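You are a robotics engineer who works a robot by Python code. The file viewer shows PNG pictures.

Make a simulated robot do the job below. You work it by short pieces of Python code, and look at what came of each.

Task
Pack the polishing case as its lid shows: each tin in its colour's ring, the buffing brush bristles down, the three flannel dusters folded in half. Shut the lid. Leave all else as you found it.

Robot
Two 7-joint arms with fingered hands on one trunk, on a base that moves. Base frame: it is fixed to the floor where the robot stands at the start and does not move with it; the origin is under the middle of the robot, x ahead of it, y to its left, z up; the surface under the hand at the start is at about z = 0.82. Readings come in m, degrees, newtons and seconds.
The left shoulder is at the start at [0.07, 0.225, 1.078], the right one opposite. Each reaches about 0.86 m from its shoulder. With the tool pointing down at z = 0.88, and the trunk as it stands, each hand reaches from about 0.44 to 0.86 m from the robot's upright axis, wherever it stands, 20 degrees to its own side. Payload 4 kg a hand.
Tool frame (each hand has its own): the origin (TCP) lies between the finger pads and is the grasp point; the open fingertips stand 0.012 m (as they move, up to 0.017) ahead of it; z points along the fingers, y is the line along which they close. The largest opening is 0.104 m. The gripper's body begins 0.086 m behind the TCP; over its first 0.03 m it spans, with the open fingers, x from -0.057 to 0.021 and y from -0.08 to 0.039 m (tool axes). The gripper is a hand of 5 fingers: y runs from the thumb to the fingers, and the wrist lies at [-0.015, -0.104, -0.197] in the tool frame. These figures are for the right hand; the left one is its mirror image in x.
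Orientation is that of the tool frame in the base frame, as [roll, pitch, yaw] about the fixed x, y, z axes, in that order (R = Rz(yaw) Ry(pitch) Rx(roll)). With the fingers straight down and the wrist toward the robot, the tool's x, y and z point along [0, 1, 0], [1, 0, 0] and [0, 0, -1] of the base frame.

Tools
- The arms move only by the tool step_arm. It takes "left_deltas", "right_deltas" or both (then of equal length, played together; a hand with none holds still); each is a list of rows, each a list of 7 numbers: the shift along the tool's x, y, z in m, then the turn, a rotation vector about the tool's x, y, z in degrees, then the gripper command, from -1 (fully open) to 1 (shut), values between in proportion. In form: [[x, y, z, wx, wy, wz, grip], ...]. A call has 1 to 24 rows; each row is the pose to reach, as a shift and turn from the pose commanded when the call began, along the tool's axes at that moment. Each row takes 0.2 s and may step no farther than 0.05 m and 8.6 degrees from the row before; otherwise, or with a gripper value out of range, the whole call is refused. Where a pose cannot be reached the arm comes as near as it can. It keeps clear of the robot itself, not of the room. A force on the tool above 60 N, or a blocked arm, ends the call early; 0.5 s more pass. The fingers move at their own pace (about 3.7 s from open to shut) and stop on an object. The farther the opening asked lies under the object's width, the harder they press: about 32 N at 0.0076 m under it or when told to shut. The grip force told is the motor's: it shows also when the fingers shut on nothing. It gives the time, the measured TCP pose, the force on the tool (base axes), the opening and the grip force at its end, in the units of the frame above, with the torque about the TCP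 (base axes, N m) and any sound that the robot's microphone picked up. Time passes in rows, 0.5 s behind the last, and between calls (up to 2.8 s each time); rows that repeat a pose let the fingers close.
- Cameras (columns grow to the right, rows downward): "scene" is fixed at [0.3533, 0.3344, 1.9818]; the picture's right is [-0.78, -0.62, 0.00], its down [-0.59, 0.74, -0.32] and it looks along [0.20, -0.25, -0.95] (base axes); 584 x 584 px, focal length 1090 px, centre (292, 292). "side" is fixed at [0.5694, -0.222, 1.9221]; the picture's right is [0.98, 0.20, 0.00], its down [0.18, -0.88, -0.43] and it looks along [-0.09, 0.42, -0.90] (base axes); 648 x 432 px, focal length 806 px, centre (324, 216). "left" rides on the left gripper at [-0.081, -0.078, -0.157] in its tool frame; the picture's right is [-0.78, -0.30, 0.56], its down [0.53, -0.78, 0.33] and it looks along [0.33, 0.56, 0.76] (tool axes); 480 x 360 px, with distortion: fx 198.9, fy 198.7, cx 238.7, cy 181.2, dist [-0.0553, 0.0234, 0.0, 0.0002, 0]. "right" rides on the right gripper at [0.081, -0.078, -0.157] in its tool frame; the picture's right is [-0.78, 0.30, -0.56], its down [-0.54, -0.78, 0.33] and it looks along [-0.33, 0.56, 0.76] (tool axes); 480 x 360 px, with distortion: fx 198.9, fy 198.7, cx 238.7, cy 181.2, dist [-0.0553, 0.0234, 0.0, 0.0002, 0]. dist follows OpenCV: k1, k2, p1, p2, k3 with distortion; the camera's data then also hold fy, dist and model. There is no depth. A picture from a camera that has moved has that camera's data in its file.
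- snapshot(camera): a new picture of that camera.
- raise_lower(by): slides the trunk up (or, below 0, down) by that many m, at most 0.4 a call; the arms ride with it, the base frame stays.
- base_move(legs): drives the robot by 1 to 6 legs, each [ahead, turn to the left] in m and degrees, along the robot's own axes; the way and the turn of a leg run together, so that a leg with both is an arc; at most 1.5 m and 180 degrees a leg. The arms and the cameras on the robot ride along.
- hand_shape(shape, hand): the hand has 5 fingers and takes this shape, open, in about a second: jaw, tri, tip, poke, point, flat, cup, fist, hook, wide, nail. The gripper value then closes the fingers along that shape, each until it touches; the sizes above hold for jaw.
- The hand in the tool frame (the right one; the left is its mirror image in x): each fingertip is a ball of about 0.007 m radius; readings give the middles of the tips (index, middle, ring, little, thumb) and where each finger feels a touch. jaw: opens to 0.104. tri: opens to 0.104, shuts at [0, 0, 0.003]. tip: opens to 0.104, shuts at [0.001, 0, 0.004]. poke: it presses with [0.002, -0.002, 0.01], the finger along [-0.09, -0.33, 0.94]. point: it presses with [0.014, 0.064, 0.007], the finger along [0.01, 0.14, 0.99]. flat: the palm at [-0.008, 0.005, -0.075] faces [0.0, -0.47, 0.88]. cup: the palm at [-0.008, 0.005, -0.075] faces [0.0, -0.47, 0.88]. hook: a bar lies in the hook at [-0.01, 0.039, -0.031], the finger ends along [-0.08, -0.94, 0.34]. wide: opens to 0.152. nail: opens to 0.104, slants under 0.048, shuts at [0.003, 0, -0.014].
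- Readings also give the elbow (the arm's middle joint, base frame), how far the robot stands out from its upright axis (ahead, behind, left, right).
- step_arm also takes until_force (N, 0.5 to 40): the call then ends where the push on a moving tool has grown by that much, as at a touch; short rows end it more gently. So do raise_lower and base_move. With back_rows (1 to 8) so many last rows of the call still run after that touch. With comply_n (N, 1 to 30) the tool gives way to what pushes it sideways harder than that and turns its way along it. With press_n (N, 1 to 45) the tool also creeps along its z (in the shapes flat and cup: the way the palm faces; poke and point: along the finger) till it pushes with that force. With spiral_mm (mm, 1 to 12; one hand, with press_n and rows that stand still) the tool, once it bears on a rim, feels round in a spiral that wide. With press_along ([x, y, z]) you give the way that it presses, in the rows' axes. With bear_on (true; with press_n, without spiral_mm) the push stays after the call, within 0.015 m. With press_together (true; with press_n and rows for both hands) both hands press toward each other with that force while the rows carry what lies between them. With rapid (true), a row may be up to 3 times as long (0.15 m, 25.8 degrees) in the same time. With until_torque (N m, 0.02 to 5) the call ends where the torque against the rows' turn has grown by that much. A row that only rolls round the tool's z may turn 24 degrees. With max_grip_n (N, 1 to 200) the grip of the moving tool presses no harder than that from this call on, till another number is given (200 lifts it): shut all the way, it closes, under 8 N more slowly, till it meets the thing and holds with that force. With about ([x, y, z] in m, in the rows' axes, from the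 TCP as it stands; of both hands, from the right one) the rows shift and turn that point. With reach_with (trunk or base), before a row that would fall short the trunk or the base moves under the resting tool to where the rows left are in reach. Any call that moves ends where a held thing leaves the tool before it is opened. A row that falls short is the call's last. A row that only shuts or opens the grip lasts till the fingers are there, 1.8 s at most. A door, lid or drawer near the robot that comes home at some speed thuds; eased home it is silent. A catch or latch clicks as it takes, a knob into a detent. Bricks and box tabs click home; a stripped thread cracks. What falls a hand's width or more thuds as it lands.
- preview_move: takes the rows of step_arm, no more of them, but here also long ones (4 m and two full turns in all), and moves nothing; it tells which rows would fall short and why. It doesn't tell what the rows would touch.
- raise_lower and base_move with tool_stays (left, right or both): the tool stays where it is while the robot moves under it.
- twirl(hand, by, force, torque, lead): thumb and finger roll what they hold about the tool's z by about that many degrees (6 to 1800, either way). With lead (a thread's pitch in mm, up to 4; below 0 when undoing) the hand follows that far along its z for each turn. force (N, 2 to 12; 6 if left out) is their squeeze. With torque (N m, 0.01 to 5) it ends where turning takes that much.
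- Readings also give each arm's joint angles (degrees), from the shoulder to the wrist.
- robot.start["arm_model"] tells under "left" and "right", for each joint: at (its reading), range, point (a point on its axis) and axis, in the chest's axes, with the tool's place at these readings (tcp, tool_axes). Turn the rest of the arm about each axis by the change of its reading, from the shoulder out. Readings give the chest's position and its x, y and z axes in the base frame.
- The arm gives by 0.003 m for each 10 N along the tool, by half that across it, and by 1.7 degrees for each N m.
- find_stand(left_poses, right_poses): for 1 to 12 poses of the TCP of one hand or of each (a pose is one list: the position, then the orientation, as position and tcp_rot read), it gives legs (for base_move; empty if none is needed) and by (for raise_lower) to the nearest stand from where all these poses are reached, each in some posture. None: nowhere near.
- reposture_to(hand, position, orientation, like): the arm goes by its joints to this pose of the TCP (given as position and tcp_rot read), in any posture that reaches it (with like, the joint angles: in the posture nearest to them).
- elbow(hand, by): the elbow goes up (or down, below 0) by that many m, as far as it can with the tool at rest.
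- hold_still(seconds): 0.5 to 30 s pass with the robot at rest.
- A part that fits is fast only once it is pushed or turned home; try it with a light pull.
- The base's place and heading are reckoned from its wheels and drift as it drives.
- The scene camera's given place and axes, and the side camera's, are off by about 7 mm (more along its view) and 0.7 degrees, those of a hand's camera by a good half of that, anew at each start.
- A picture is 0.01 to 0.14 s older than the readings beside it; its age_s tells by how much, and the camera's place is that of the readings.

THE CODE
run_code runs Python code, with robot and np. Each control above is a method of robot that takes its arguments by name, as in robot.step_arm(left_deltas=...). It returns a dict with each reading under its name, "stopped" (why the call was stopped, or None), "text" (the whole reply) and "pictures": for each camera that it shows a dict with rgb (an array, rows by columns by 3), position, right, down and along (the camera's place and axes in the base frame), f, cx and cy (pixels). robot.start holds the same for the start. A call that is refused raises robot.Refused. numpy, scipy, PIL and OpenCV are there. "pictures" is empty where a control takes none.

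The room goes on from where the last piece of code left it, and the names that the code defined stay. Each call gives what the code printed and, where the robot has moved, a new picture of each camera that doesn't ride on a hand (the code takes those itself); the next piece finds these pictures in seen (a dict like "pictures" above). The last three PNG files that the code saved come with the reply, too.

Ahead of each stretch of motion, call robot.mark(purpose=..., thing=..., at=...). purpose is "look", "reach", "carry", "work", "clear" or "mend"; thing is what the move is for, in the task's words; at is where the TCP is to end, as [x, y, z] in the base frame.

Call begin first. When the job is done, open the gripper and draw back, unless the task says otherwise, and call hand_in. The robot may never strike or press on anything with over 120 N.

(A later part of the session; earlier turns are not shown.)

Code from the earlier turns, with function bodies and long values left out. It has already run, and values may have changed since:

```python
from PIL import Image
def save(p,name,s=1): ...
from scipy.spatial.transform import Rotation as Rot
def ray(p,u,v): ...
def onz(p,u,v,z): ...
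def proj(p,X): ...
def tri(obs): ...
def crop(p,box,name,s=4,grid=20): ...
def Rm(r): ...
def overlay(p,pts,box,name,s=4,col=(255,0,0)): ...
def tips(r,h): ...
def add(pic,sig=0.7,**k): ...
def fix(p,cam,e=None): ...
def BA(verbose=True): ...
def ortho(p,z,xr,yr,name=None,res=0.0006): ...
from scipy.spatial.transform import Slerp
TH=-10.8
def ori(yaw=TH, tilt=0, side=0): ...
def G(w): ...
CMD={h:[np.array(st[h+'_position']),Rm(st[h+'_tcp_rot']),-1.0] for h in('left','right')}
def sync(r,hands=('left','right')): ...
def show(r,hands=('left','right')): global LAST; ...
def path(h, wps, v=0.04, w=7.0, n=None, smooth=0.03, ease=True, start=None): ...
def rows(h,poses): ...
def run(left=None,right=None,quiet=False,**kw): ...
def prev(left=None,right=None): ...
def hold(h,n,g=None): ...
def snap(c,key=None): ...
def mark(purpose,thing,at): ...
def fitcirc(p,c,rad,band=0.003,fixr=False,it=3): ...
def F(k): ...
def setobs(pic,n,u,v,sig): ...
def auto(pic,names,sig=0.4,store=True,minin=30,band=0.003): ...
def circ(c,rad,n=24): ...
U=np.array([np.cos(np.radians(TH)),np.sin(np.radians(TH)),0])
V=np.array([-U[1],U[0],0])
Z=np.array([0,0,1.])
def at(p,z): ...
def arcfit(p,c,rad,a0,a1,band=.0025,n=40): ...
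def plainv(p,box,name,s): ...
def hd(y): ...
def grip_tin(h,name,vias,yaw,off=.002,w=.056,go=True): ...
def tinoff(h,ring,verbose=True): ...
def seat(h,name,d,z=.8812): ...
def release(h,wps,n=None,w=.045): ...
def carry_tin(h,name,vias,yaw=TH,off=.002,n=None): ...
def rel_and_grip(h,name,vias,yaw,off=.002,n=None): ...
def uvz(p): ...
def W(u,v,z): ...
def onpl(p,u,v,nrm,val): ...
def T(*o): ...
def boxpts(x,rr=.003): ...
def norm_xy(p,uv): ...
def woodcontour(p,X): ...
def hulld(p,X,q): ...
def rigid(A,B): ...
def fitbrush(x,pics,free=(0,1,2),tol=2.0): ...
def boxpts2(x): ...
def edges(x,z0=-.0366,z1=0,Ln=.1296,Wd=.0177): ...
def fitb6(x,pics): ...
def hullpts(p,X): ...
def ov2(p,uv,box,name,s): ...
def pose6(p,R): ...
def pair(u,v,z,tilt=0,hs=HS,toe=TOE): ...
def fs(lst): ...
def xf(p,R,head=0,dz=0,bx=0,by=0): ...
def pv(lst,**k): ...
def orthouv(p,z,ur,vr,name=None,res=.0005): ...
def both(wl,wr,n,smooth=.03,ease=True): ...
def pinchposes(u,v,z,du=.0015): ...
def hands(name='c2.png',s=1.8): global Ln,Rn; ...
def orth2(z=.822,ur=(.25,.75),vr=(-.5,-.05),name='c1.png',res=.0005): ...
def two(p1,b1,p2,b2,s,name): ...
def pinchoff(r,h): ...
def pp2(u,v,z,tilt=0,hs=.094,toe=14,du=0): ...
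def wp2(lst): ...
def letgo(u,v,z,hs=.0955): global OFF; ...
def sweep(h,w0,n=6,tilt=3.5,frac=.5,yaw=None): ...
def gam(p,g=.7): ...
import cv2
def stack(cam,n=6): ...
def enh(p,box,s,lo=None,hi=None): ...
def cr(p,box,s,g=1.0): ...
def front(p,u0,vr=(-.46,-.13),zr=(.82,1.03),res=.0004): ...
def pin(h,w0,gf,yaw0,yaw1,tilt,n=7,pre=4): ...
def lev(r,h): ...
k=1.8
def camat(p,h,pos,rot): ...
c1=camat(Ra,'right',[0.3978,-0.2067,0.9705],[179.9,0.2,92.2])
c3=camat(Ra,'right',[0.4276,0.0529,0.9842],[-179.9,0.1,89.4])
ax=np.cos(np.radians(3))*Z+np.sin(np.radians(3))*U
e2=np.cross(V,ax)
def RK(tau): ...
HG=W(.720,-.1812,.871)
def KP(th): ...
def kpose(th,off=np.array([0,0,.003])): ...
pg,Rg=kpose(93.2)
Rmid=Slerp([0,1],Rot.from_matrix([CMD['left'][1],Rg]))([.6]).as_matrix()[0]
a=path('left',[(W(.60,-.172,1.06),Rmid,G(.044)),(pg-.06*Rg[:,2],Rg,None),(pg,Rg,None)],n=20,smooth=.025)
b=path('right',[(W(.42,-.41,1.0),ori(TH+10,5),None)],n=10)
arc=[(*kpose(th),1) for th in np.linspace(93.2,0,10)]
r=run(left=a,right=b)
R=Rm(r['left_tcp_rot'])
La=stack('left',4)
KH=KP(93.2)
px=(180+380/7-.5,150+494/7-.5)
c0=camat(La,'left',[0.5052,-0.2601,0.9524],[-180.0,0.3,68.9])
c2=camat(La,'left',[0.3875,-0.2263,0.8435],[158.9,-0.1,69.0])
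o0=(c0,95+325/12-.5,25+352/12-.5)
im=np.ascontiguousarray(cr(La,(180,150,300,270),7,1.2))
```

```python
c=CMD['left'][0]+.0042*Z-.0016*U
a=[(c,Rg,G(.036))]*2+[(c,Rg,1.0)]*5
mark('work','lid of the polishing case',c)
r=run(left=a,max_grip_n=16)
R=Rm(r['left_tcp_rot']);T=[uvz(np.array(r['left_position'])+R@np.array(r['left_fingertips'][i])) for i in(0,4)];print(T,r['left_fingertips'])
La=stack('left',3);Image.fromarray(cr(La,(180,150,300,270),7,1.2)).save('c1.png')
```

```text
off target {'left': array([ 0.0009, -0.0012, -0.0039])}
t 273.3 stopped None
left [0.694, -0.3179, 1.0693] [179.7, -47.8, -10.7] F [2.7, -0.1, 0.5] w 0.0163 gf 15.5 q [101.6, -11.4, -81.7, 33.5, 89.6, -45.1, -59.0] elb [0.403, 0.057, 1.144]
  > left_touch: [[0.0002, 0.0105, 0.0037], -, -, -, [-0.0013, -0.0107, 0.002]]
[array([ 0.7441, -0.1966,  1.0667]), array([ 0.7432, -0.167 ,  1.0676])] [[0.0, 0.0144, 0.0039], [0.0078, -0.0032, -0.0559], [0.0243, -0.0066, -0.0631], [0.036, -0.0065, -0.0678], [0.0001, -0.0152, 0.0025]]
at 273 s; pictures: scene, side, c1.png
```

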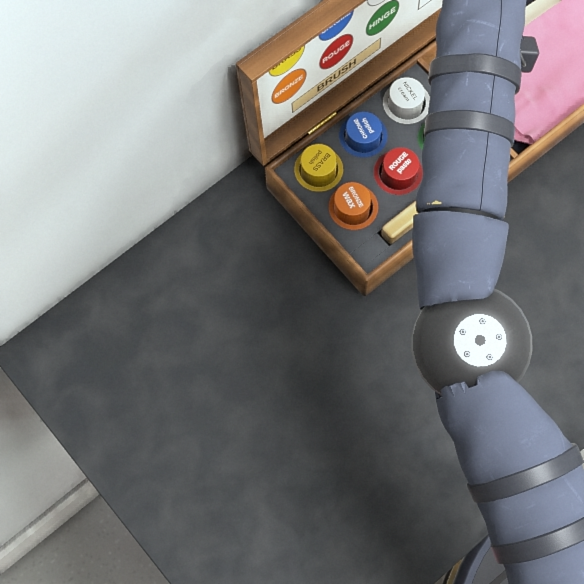

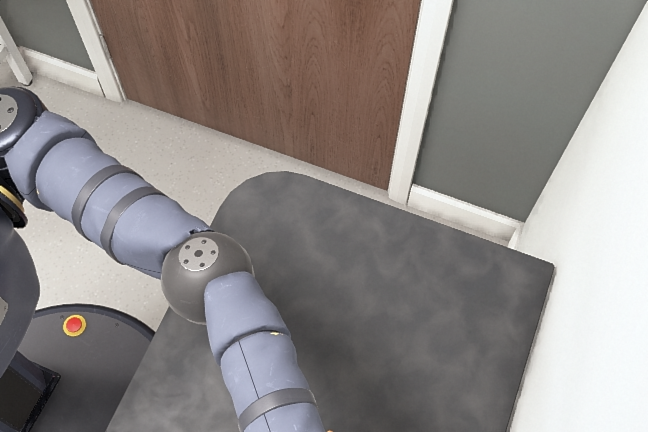

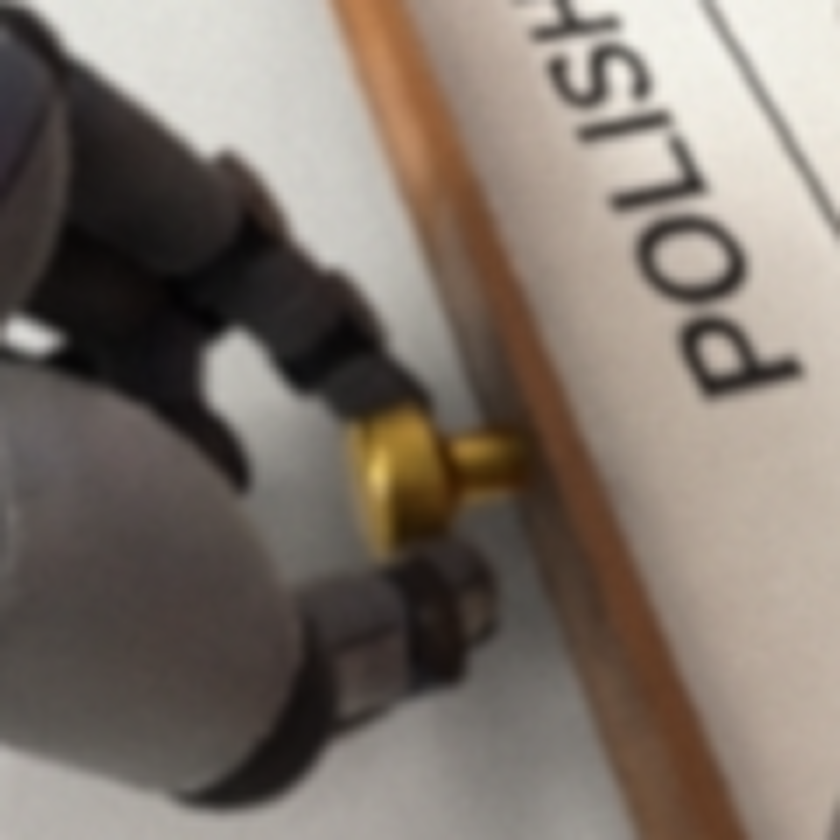

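```python
OFK=np.array([-.0005,0,.003])
G0=np.array(r['left_position'])+R@OFK;HG=W(.720,uvz(G0)[1],.871)
def kp2(th):
    Rr_=Rot.from_rotvec(-V*np.radians(93.2-th)).as_matrix();R_=RK(47.8+(93.2-th)/93.2*15)
    return HG+Rr_@(G0-HG)-R_@OFK,R_
print(uvz(kp2(93.2)[0]),uvz(kp2(45)[0]),uvz(kp2(0)[0]))
a=[(*kp2(th),1.0) for th in(92,90,87.5,85,83)]
mark('work','lid of the polishing case',kp2(0)[0])
r=run(left=a,until_force=8)
print(uvz(r['left_position']),uvz(a[-1][0]),r['left_fingertips'][0],r['left_fingertips'][4])
La=stack('left',3);Image.fromarray(cr(La,(180,150,300,270),7,1.2)).save('c1.png')
```

```text
[ 0.7413 -0.1822  1.0693] [ 0.5872 -0.1822  1.021 ] [ 0.5207 -0.1822  0.885 ]
t 275.2 stopped None
left [0.6588, -0.3111, 1.0707] [-179.8, -49.2, -10.8] F [2.9, 1.3, 1.6] w 0.0163 gf 16.3 q [103.2, -4.0, -86.2, 52.7, 81.1, -44.0, -42.0] elb [0.418, 0.097, 1.153]
  > left_touch: [[-0.0016, 0.0105, 0.0045], -, -, -, [-0.0013, -0.0112, 0.0018]]
[ 0.7054 -0.1821  1.0707] [ 0.7061 -0.1822  1.0703] [0.0, 0.0144, 0.0039] [0.0001, -0.0152, 0.0025]
at 275 s; pictures: scene, side, c1.png
```

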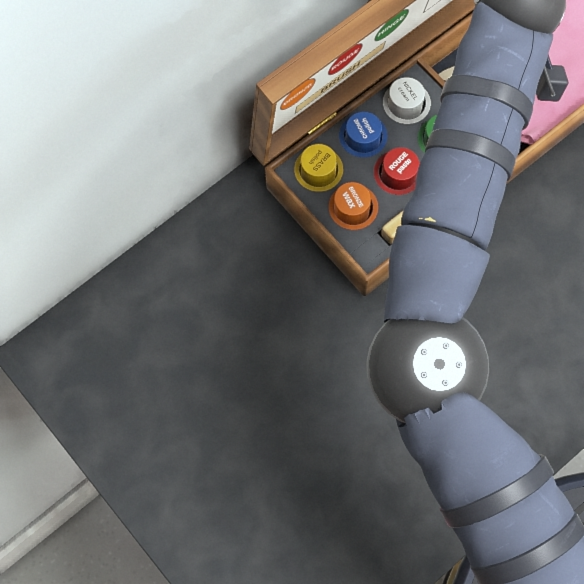

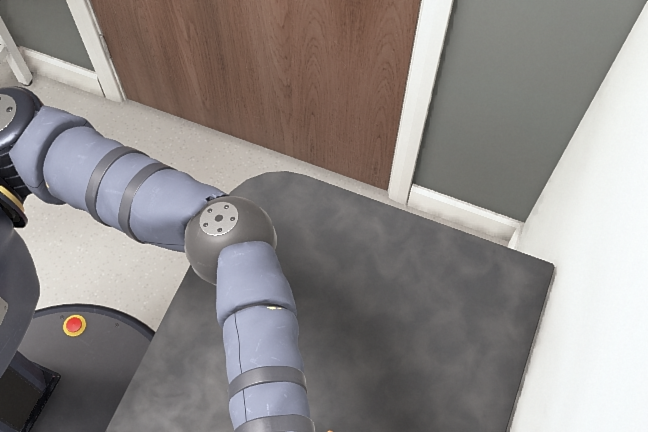

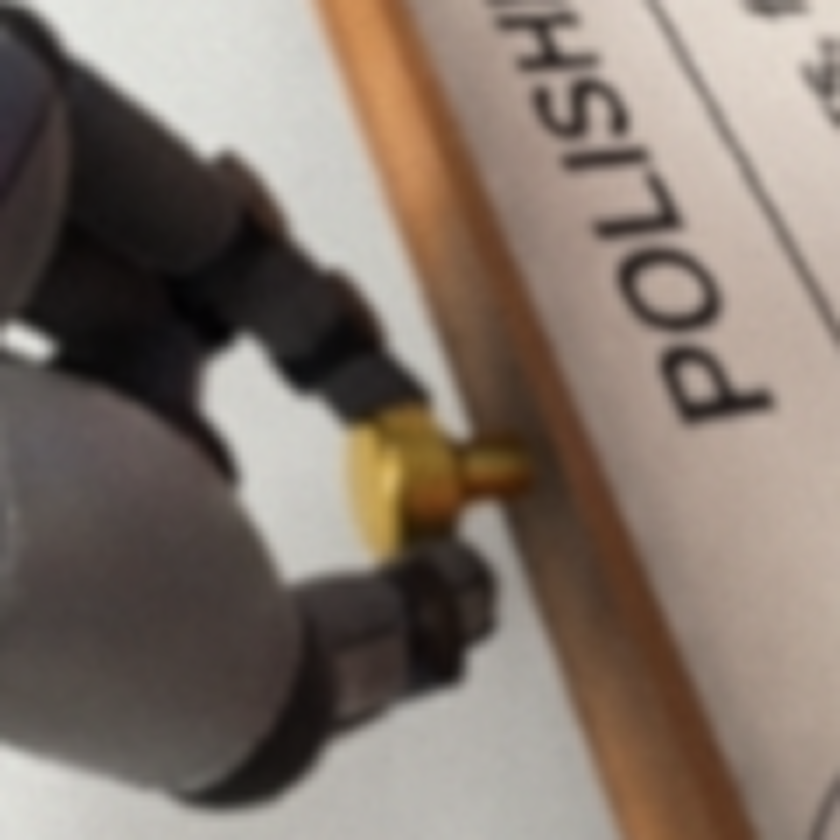

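```python
n=14;t=np.arange(1,n+1)/n;aa=.25;vm=1/(1-aa)
t=np.where(t<aa,vm*t*t/(2*aa),np.where(t>1-aa,1-vm*(1-t)**2/(2*aa),vm*(t-aa/2)))
a=[(*kp2(83-76*x),1.0) for x in t]
r=run(left=a)
print(uvz(r['left_position']),uvz(a[-1][0]),r['left_fingertips'][0],r['left_fingertips'][4])
hands()
La=stack('left',3);Image.fromarray(cr(La,(180,150,300,270),7,1.2)).save('c1.png')
```

```text
off target {'left': array([ 0.0618, -0.0114,  0.1112])}
t 277.1 stopped stopped in row 8 (left hand): the held thing left the tool; the commanded pose is now the measured one
left [0.542, -0.2885, 1.0202] [-180.0, -55.7, -10.7] F [1.1, 0.5, 0.2] w 0.0 gf 2.3 q [104.7, 6.0, -94.7, 92.6, 47.4, -48.4, 1.9] elb [0.431, 0.153, 1.159]
[ 0.5865 -0.1818  1.0202] [ 0.5236 -0.1822  0.909 ] [-0.0011, 0.0082, 0.0051] [-0.0001, -0.0093, 0.0028]
at 277 s; pictures: scene, side, c2.png, c1.png
```

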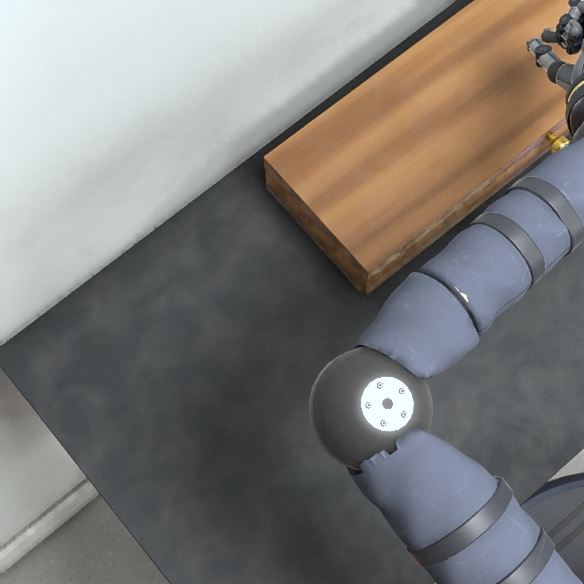

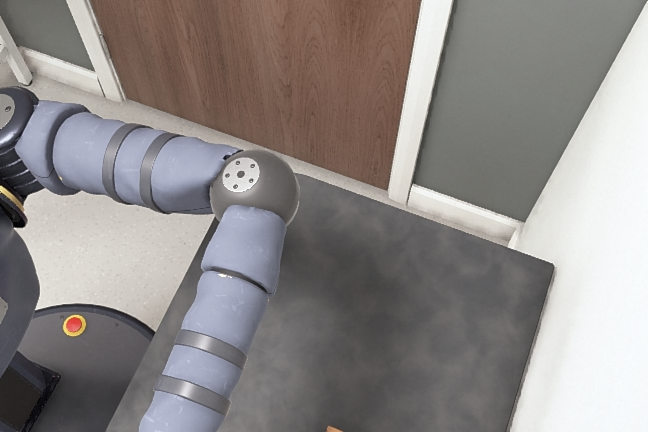

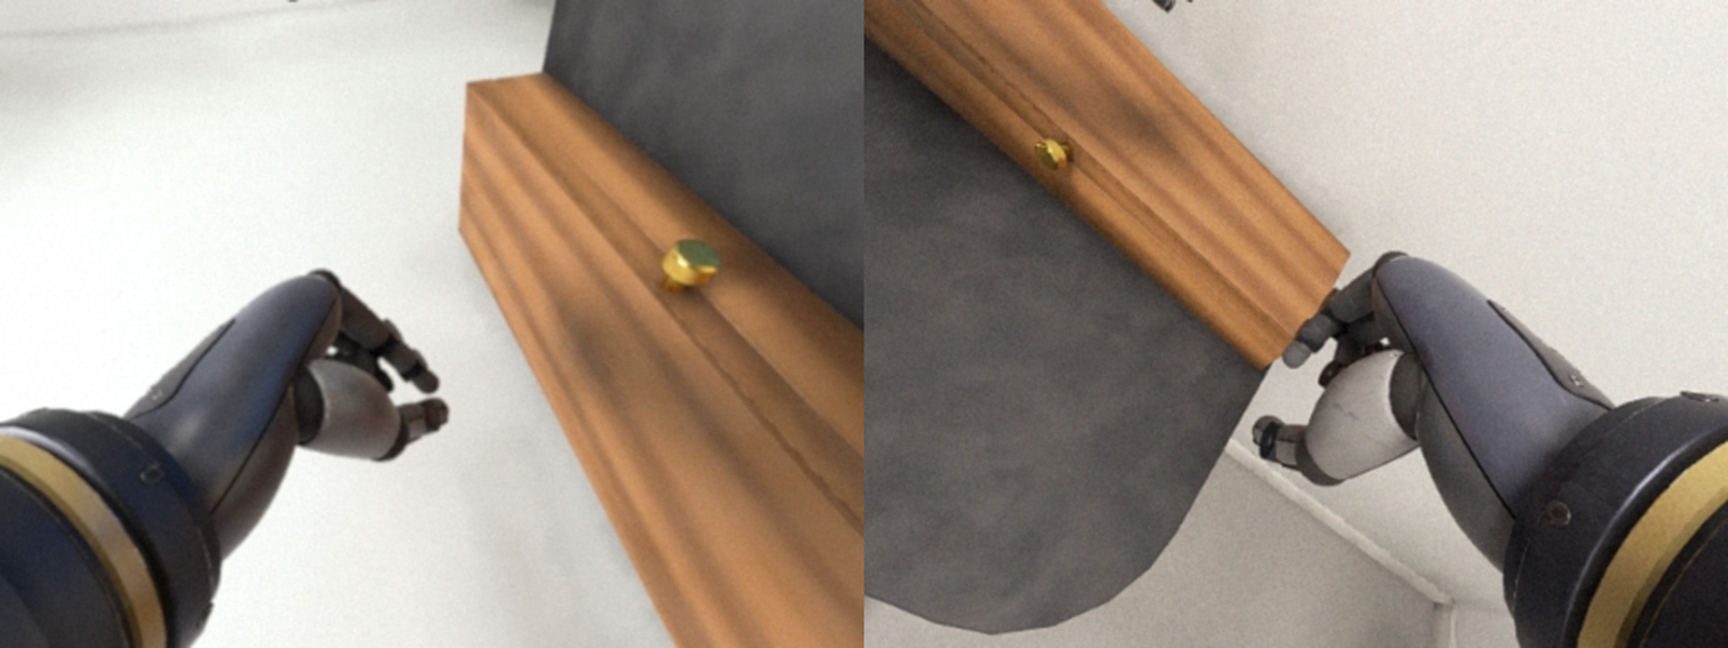

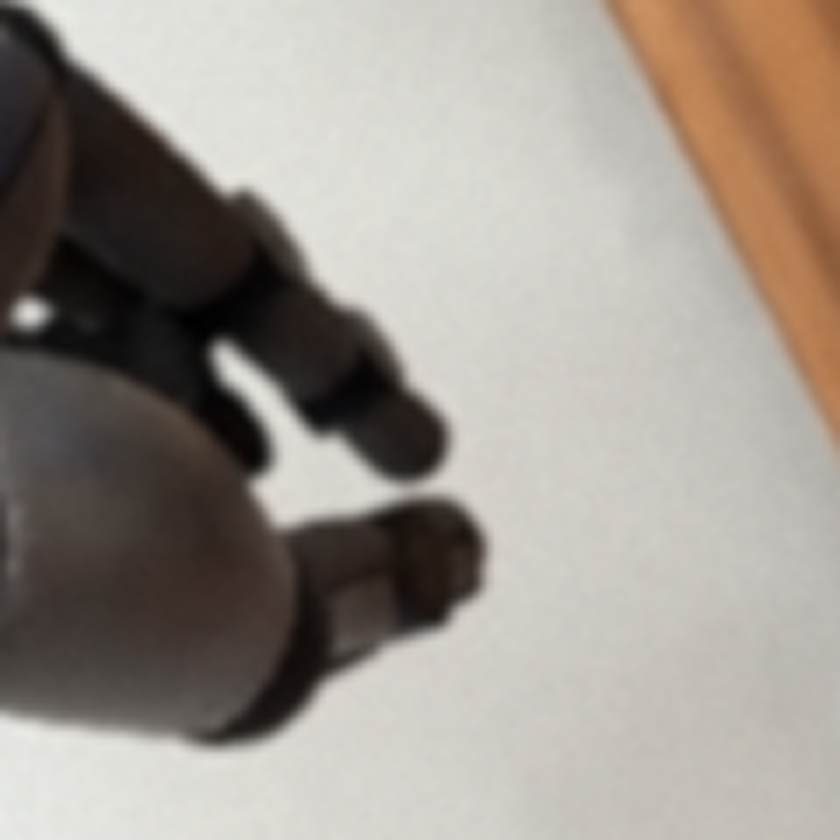

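```python
print(r['text'])
La=stack('left',5);Ra=stack('right',5);Sa=stack('scene',4)
X,e=tri([(La,692/k-.2,264/k-.2),(Ra,(1051-864)/k-.2,153/k-.2),(Sa,560,145)]);print('knob',uvz(X),e,'expected',uvz(KP(0)))
def box(p,z0,z1,im,x0,y0,s):
    C=[(.72,.081),(.542,.0825),(.542,-.446),(.72,-.446)]
    for z,col in((.82,(0,255,0)),(z0,(255,0,0)),(z1,(0,0,255))):
        for i in range(4):
            P=np.array([W(*(np.array(C[i])*(1-t)+np.array(C[(i+1)%4])*t),z) for t in np.linspace(0,1,25)])
            q=(proj(p,P)-[x0,y0]+.5)*s
            for pt in q:
                if np.all(np.abs(pt)<3000): cv2.circle(im,tuple(pt.astype(int)),1,col,-1)
    return im
Image.fromarray(box(La,.871,.897,np.ascontiguousarray(cr(La,(230,20,480,300),4,1.0)),230,20,4)).save('c1.png')
Image.fromarray(box(Sa,.871,.897,np.ascontiguousarray(cr(Sa,(240,100,480,310),5,.9)),240,100,5)).save('c2.png')
Image.fromarray(cr(Ra,(0,0,290,220),4,1.0)).save('c3.png')
```

```text
clock: 277.1
left_position: [0.542, -0.2885, 1.0202]
left_tcp_rot: [-180.0, -55.7, -10.7]
left_wrist_force: [1.1, 0.5, 0.2]
left_torque: [0.11, -0.09, 0.1]
left_gripper_width: 0.0
left_grasp_force: 2.3
left_shape: tip
left_fingertips: [[-0.0011, 0.0082, 0.0051], [0.0084, -0.0036, -0.0466], [0.025, -0.0075, -0.0561], [0.0359, -0.0092, -0.0618], [-0.0001, -0.0093, 0.0028]]
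left_joint angles: [104.7, 6.0, -94.7, 92.6, 47.4, -48.4, 1.9]
left_elbow: [0.431, 0.153, 1.159]
right_position: [0.3357, -0.482, 0.9996]
right_tcp_rot: [174.9, 0.3, 89.2]
right_wrist_force: [-1.5, -1.3, -1.5]
right_torque: [0.41, -0.62, 0.15]
right_gripper_width: 0.0312
right_grasp_force: 0.1
right_shape: tip
right_fingertips: [[0.0003, 0.0221, 0.0046], [-0.0091, -0.0041, -0.0471], [-0.0247, -0.0068, -0.0557], [-0.0364, -0.0082, -0.0618], [0.0005, -0.0232, 0.0032]]
right_joint angles: [106.9, 97.3, -83.2, 123.0, -90.4, 70.4, -163.7]
right_elbow: [-0.069, -0.553, 1.073]
left joints allow a turn about the tool's z of: [80.0, -110.0]
trunk travel left (down, up): [-0.572, 0.368]
robot x, y, heading: [-0.0016, -0.0004, -12.1]
stands out: [0.61, 0.27, 0.31, 0.62]
chest position: [0.0001, -0.0005, 1.077]
chest axes: [[0.9779, -0.2093, -0.0002], [0.2093, 0.9779, 0.0004], [0.0001, -0.0005, 1.0]]
heard: thud
stopped in row 8 (left hand): the held thing left the tool; the commanded pose is now the measured one
knob [ 0.5226 -0.1806  0.8904] [0.0007, 0.0002, 0.0006] expected [ 0.523  -0.1822  0.884 ]
at 277 s; pictures: c1.png, c2.png, c3.png
```

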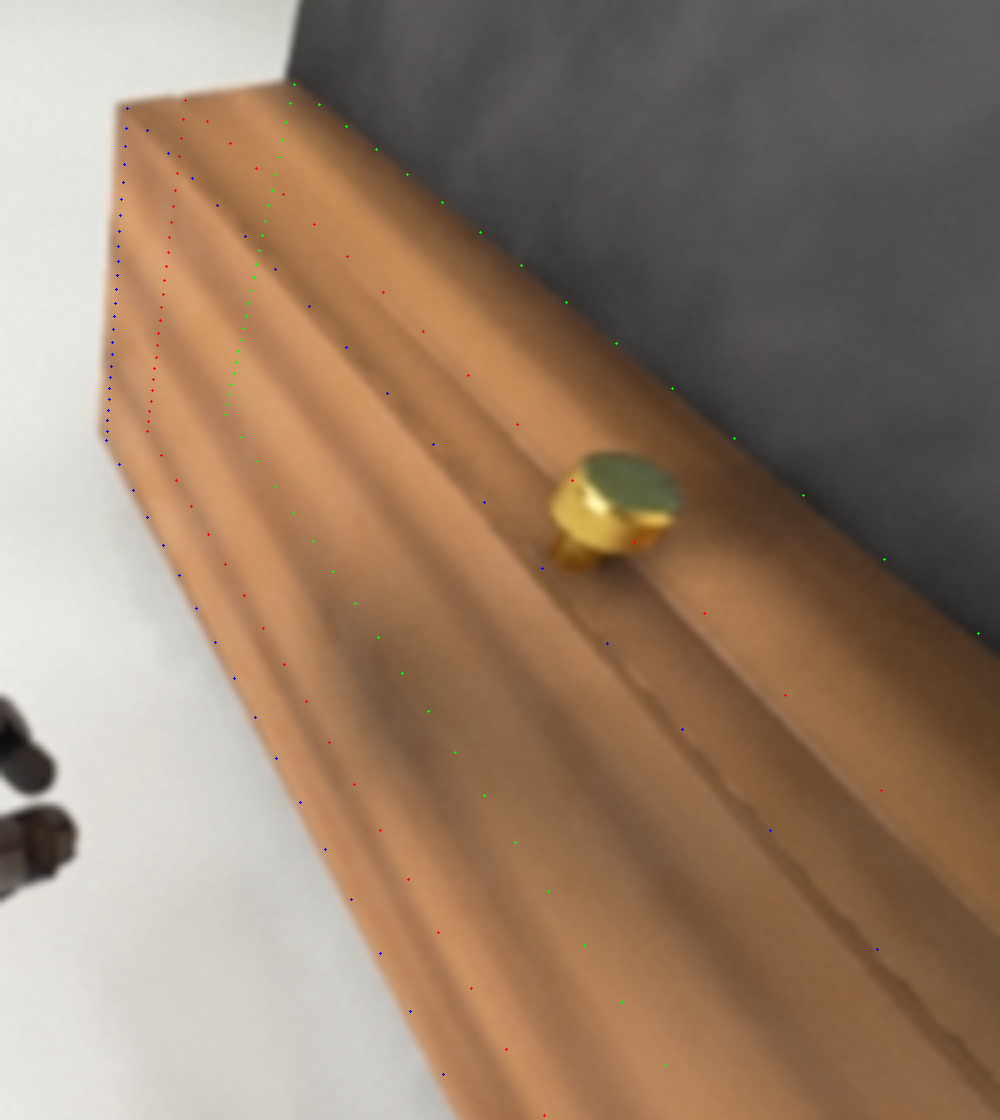

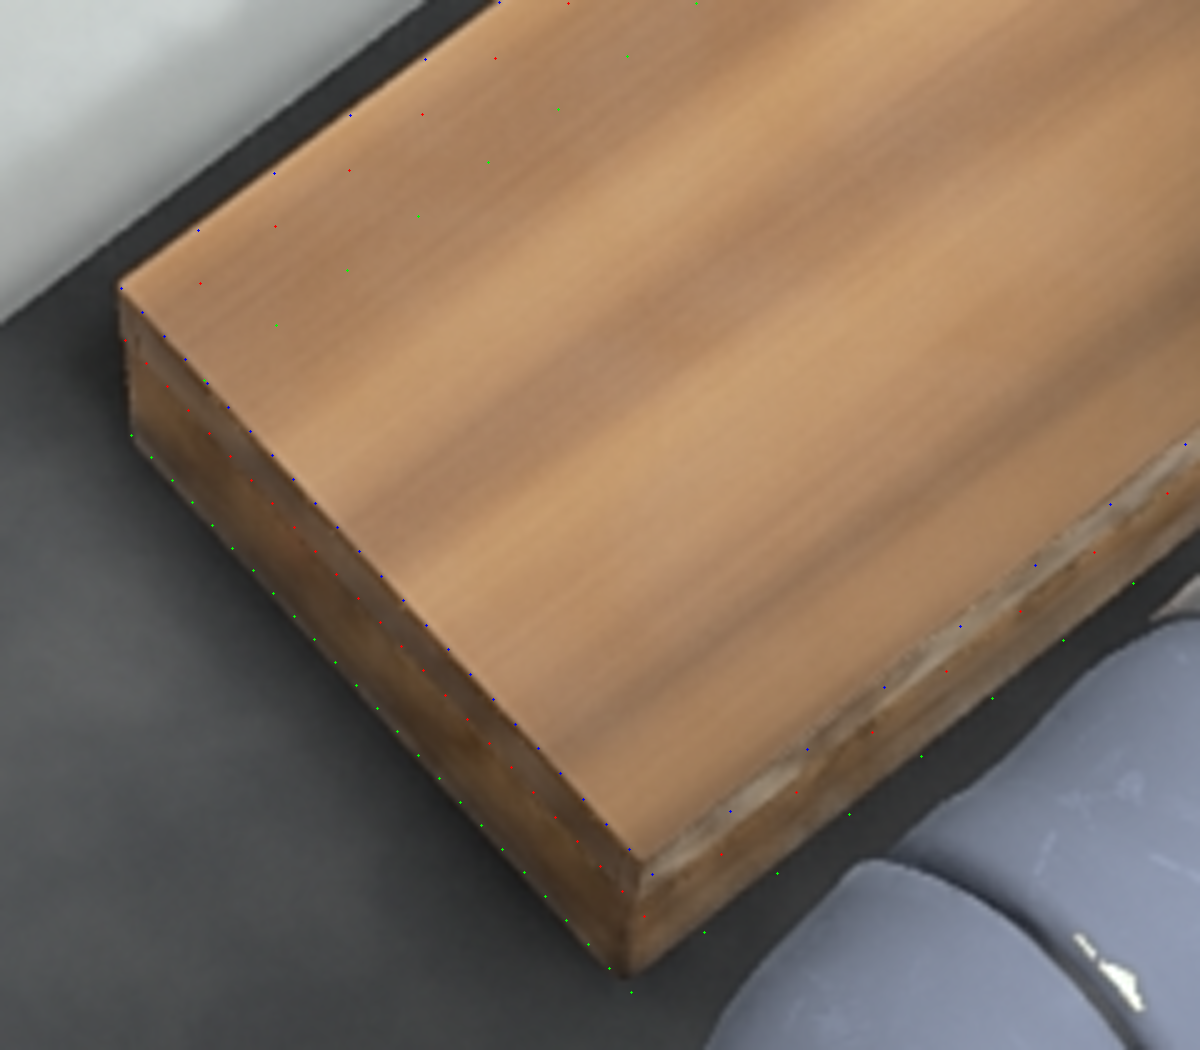

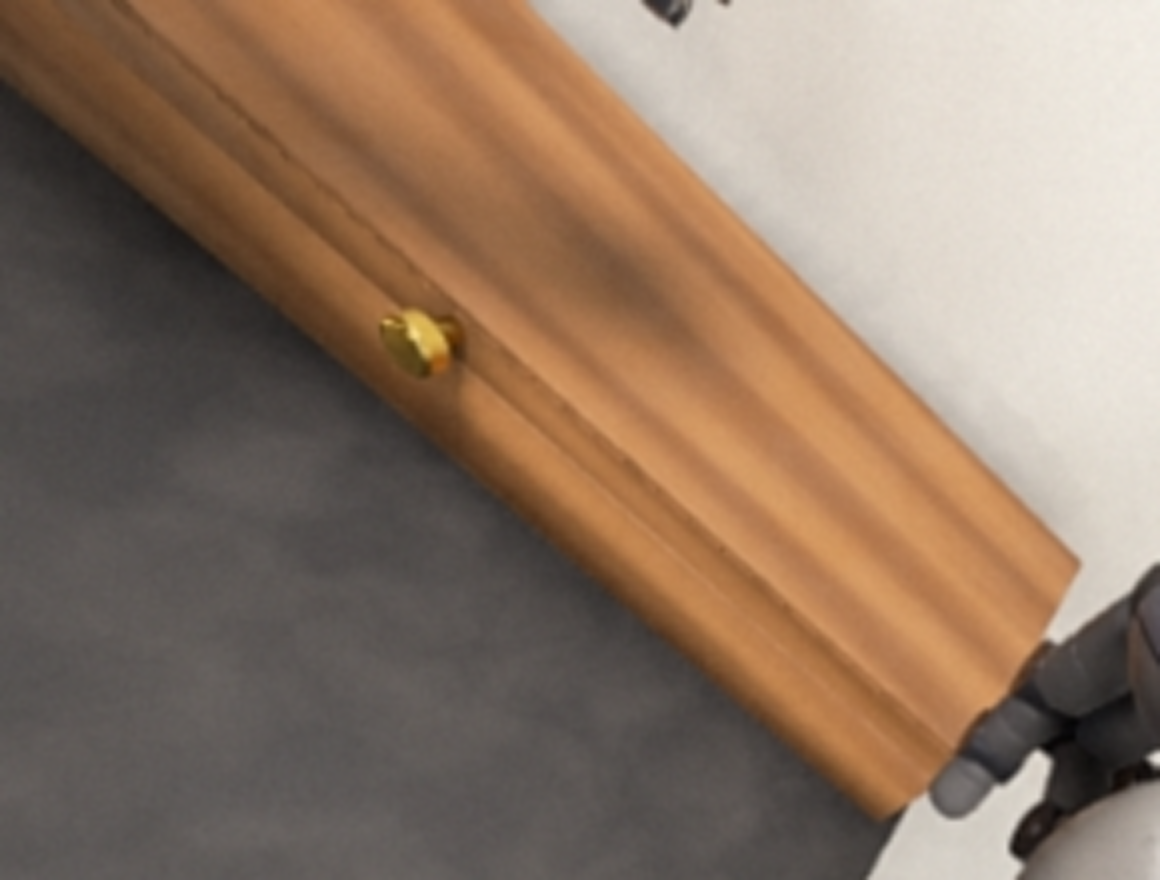

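```python
Da=stack('side',3)
for nm,obs in[('front-left top',[(Sa,240+643/5-.5,100+862/5-.5),(Da,328,426)]),('back-right top',[(La,230+100/4-.5,20+432/4-.5),(Ra,1081/4-.5,564/4-.5)]),('front-right top',[(La,230+118/4-.5,20+102/4-.5),(Ra,955/4-.5,755/4-.5)])]:
    X,e=tri(obs);print(nm,uvz(X),e)
pe=W(.43,-.03,1.04)
Re=Slerp([0,1],Rot.from_matrix([CMD['left'][1],ori(TH-20,10)]))([.45]).as_matrix()[0]
a=path('left',[(pe,Re,-1.0)],n=12);a+=[a[-1]]*4
b=hold('right',16,-1.0)
q=prev(left=a,right=b)
if 'every row is in reach' in q['text']:
    mark('clear','lid of the polishing case',pe)
    r=run(left=a,right=b)
    hands()
```

```text
front-left top [0.5436 0.0827 0.901 ] [0.001, 0.001]
back-right top [ 0.709  -0.4426  0.9028] [0.0001, 0.0001]
front-right top [ 0.5327 -0.4314  0.9069] [0.0006, 0.0006]
every row is in reach
left fingertips at the last pose, as now bent (base frame): [[0.421, -0.117, 1.037], [0.395, -0.102, 1.082], [0.401, -0.093, 1.097], [0.405, -0.087, 1.108], [0.415, -0.101, 1.036]]
right fingertips at the last pose, as now bent (base frame): [[0.358, -0.482, 0.998], [0.327, -0.49, 1.046], [0.323, -0.506, 1.055], [0.322, -0.518, 1.061], [0.313, -0.481, 0.995]]
t 280.4 stopped None
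left [0.4165, -0.1098, 1.0402] [164.6, -31.5, 27.3] F [2.9, -0.3, -0.7] w 0.0958 gf 0.1 q [106.8, 25.8, -80.0, 133.3, 54.8, -82.8, 45.6] elb [0.427, 0.268, 1.168]
right [0.3357, -0.4817, 0.9997] [174.9, 0.3, 89.2] F [-1.7, -0.7, -1.2] w 0.097 gf 0.1 q [106.9, 97.3, -83.2, 123.0, -90.4, 70.4, -163.7] elb [-0.069, -0.553, 1.073]
at 281 s; pictures: scene, side, c2.png
```

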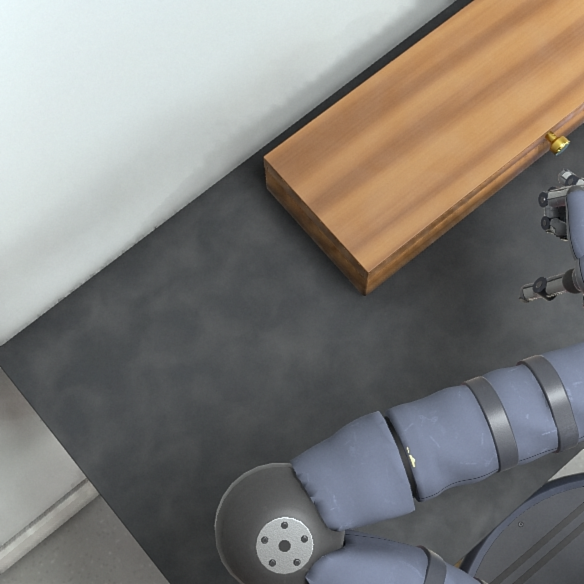

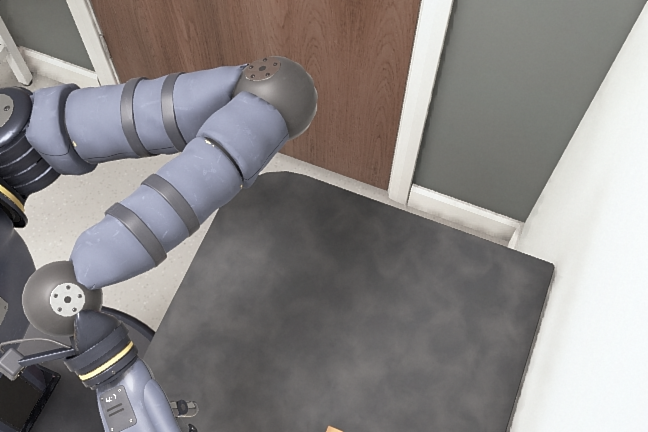

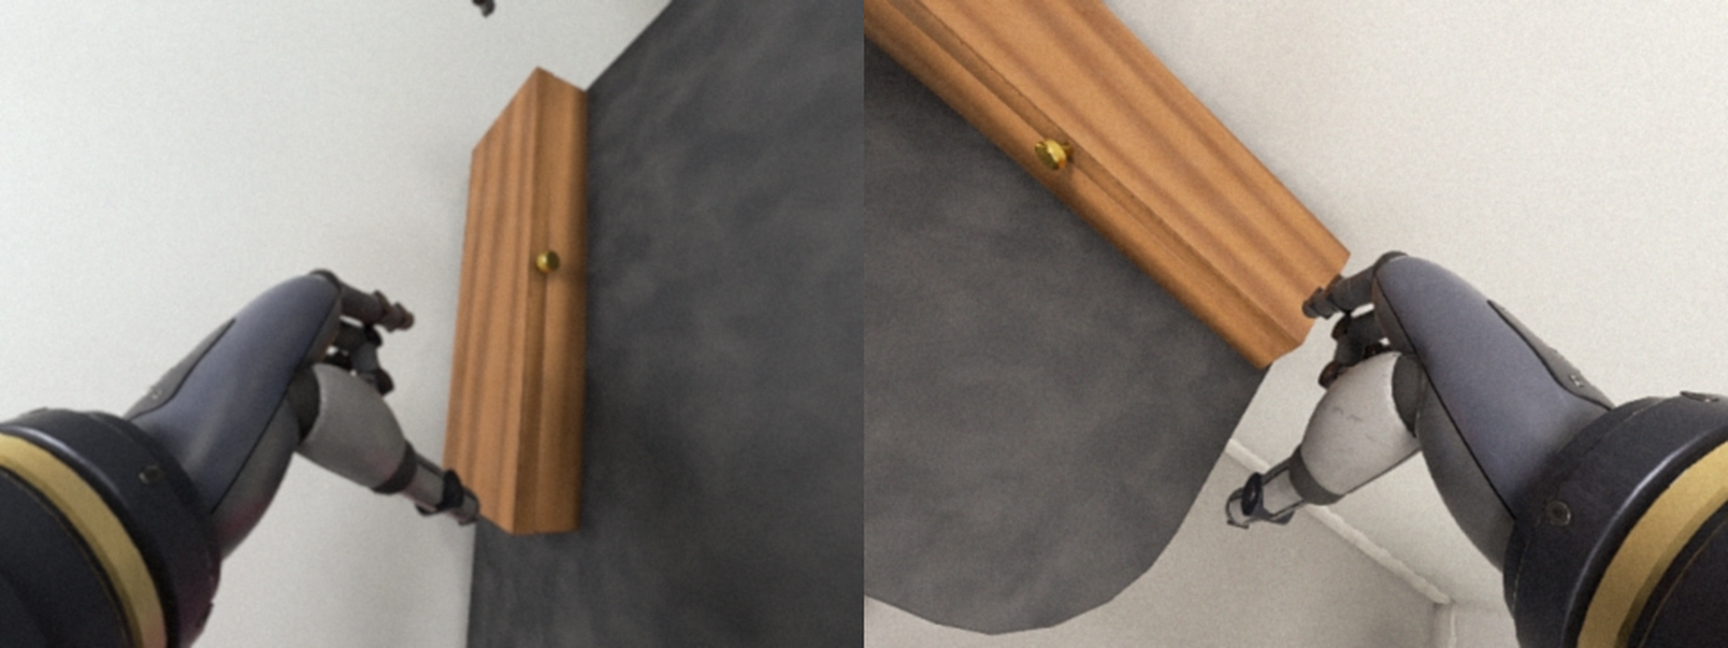

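```python
La=stack('left',8)
def front2(p,u0,vr,zr,res=.0003):
    vs=np.arange(vr[1],vr[0],-res);zs=np.arange(zr[1],zr[0],-res)
    VV,ZZ=np.meshgrid(vs,zs);X=u0*U+VV.reshape(-1,1)*V+ZZ.reshape(-1,1)*Z
    q=proj(p,X).astype(np.float32)
    im=cv2.remap(p['rgb'].astype(np.float32),q[:,0].reshape(VV.shape),q[:,1].reshape(VV.shape),cv2.INTER_CUBIC)
    im=np.ascontiguousarray(np.clip(im*1.4,0,255).astype(np.uint8))
    for z in np.arange(.82,.92,.01): cv2.putText(im,'%.2f-'%z,(0,int((zr[1]-z)/res)+4),0,.4,(255,255,0))
    return im
Image.fromarray(front2(La,.542,(-.47,.11),(.80,.93))).save('c1.png')
```

```text
at 283 s; pictures: c1.png
```

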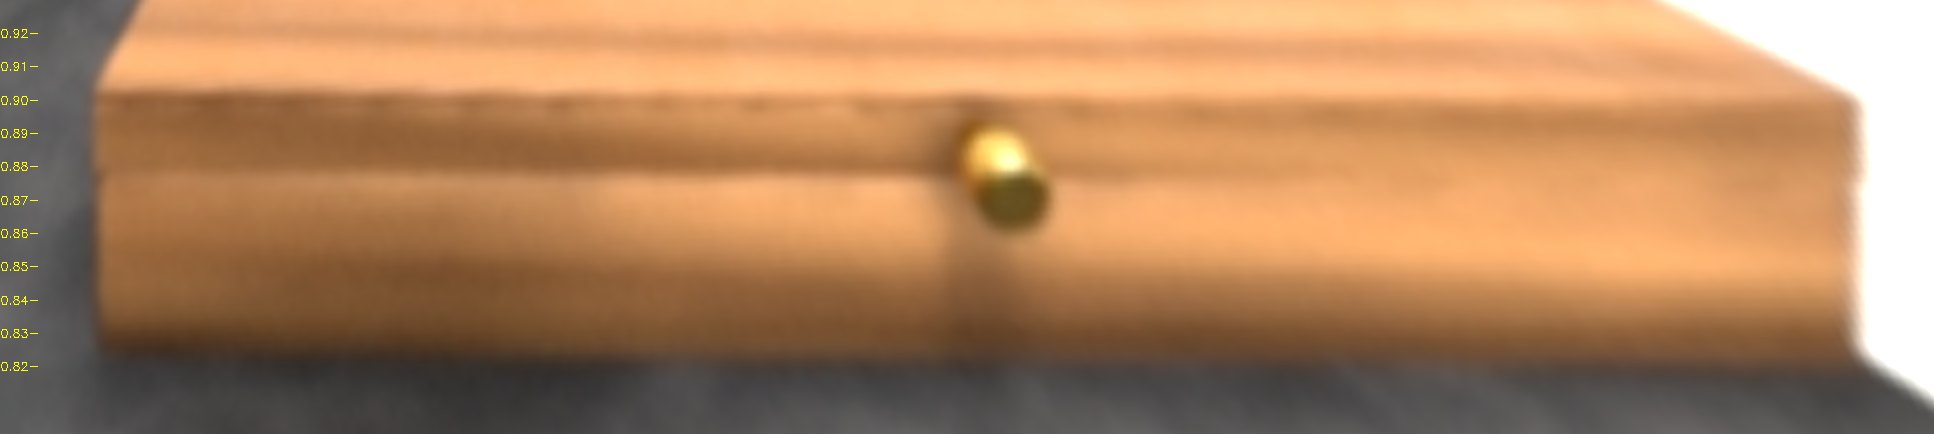

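Request:
hand_in()

```text
Handed in.
```

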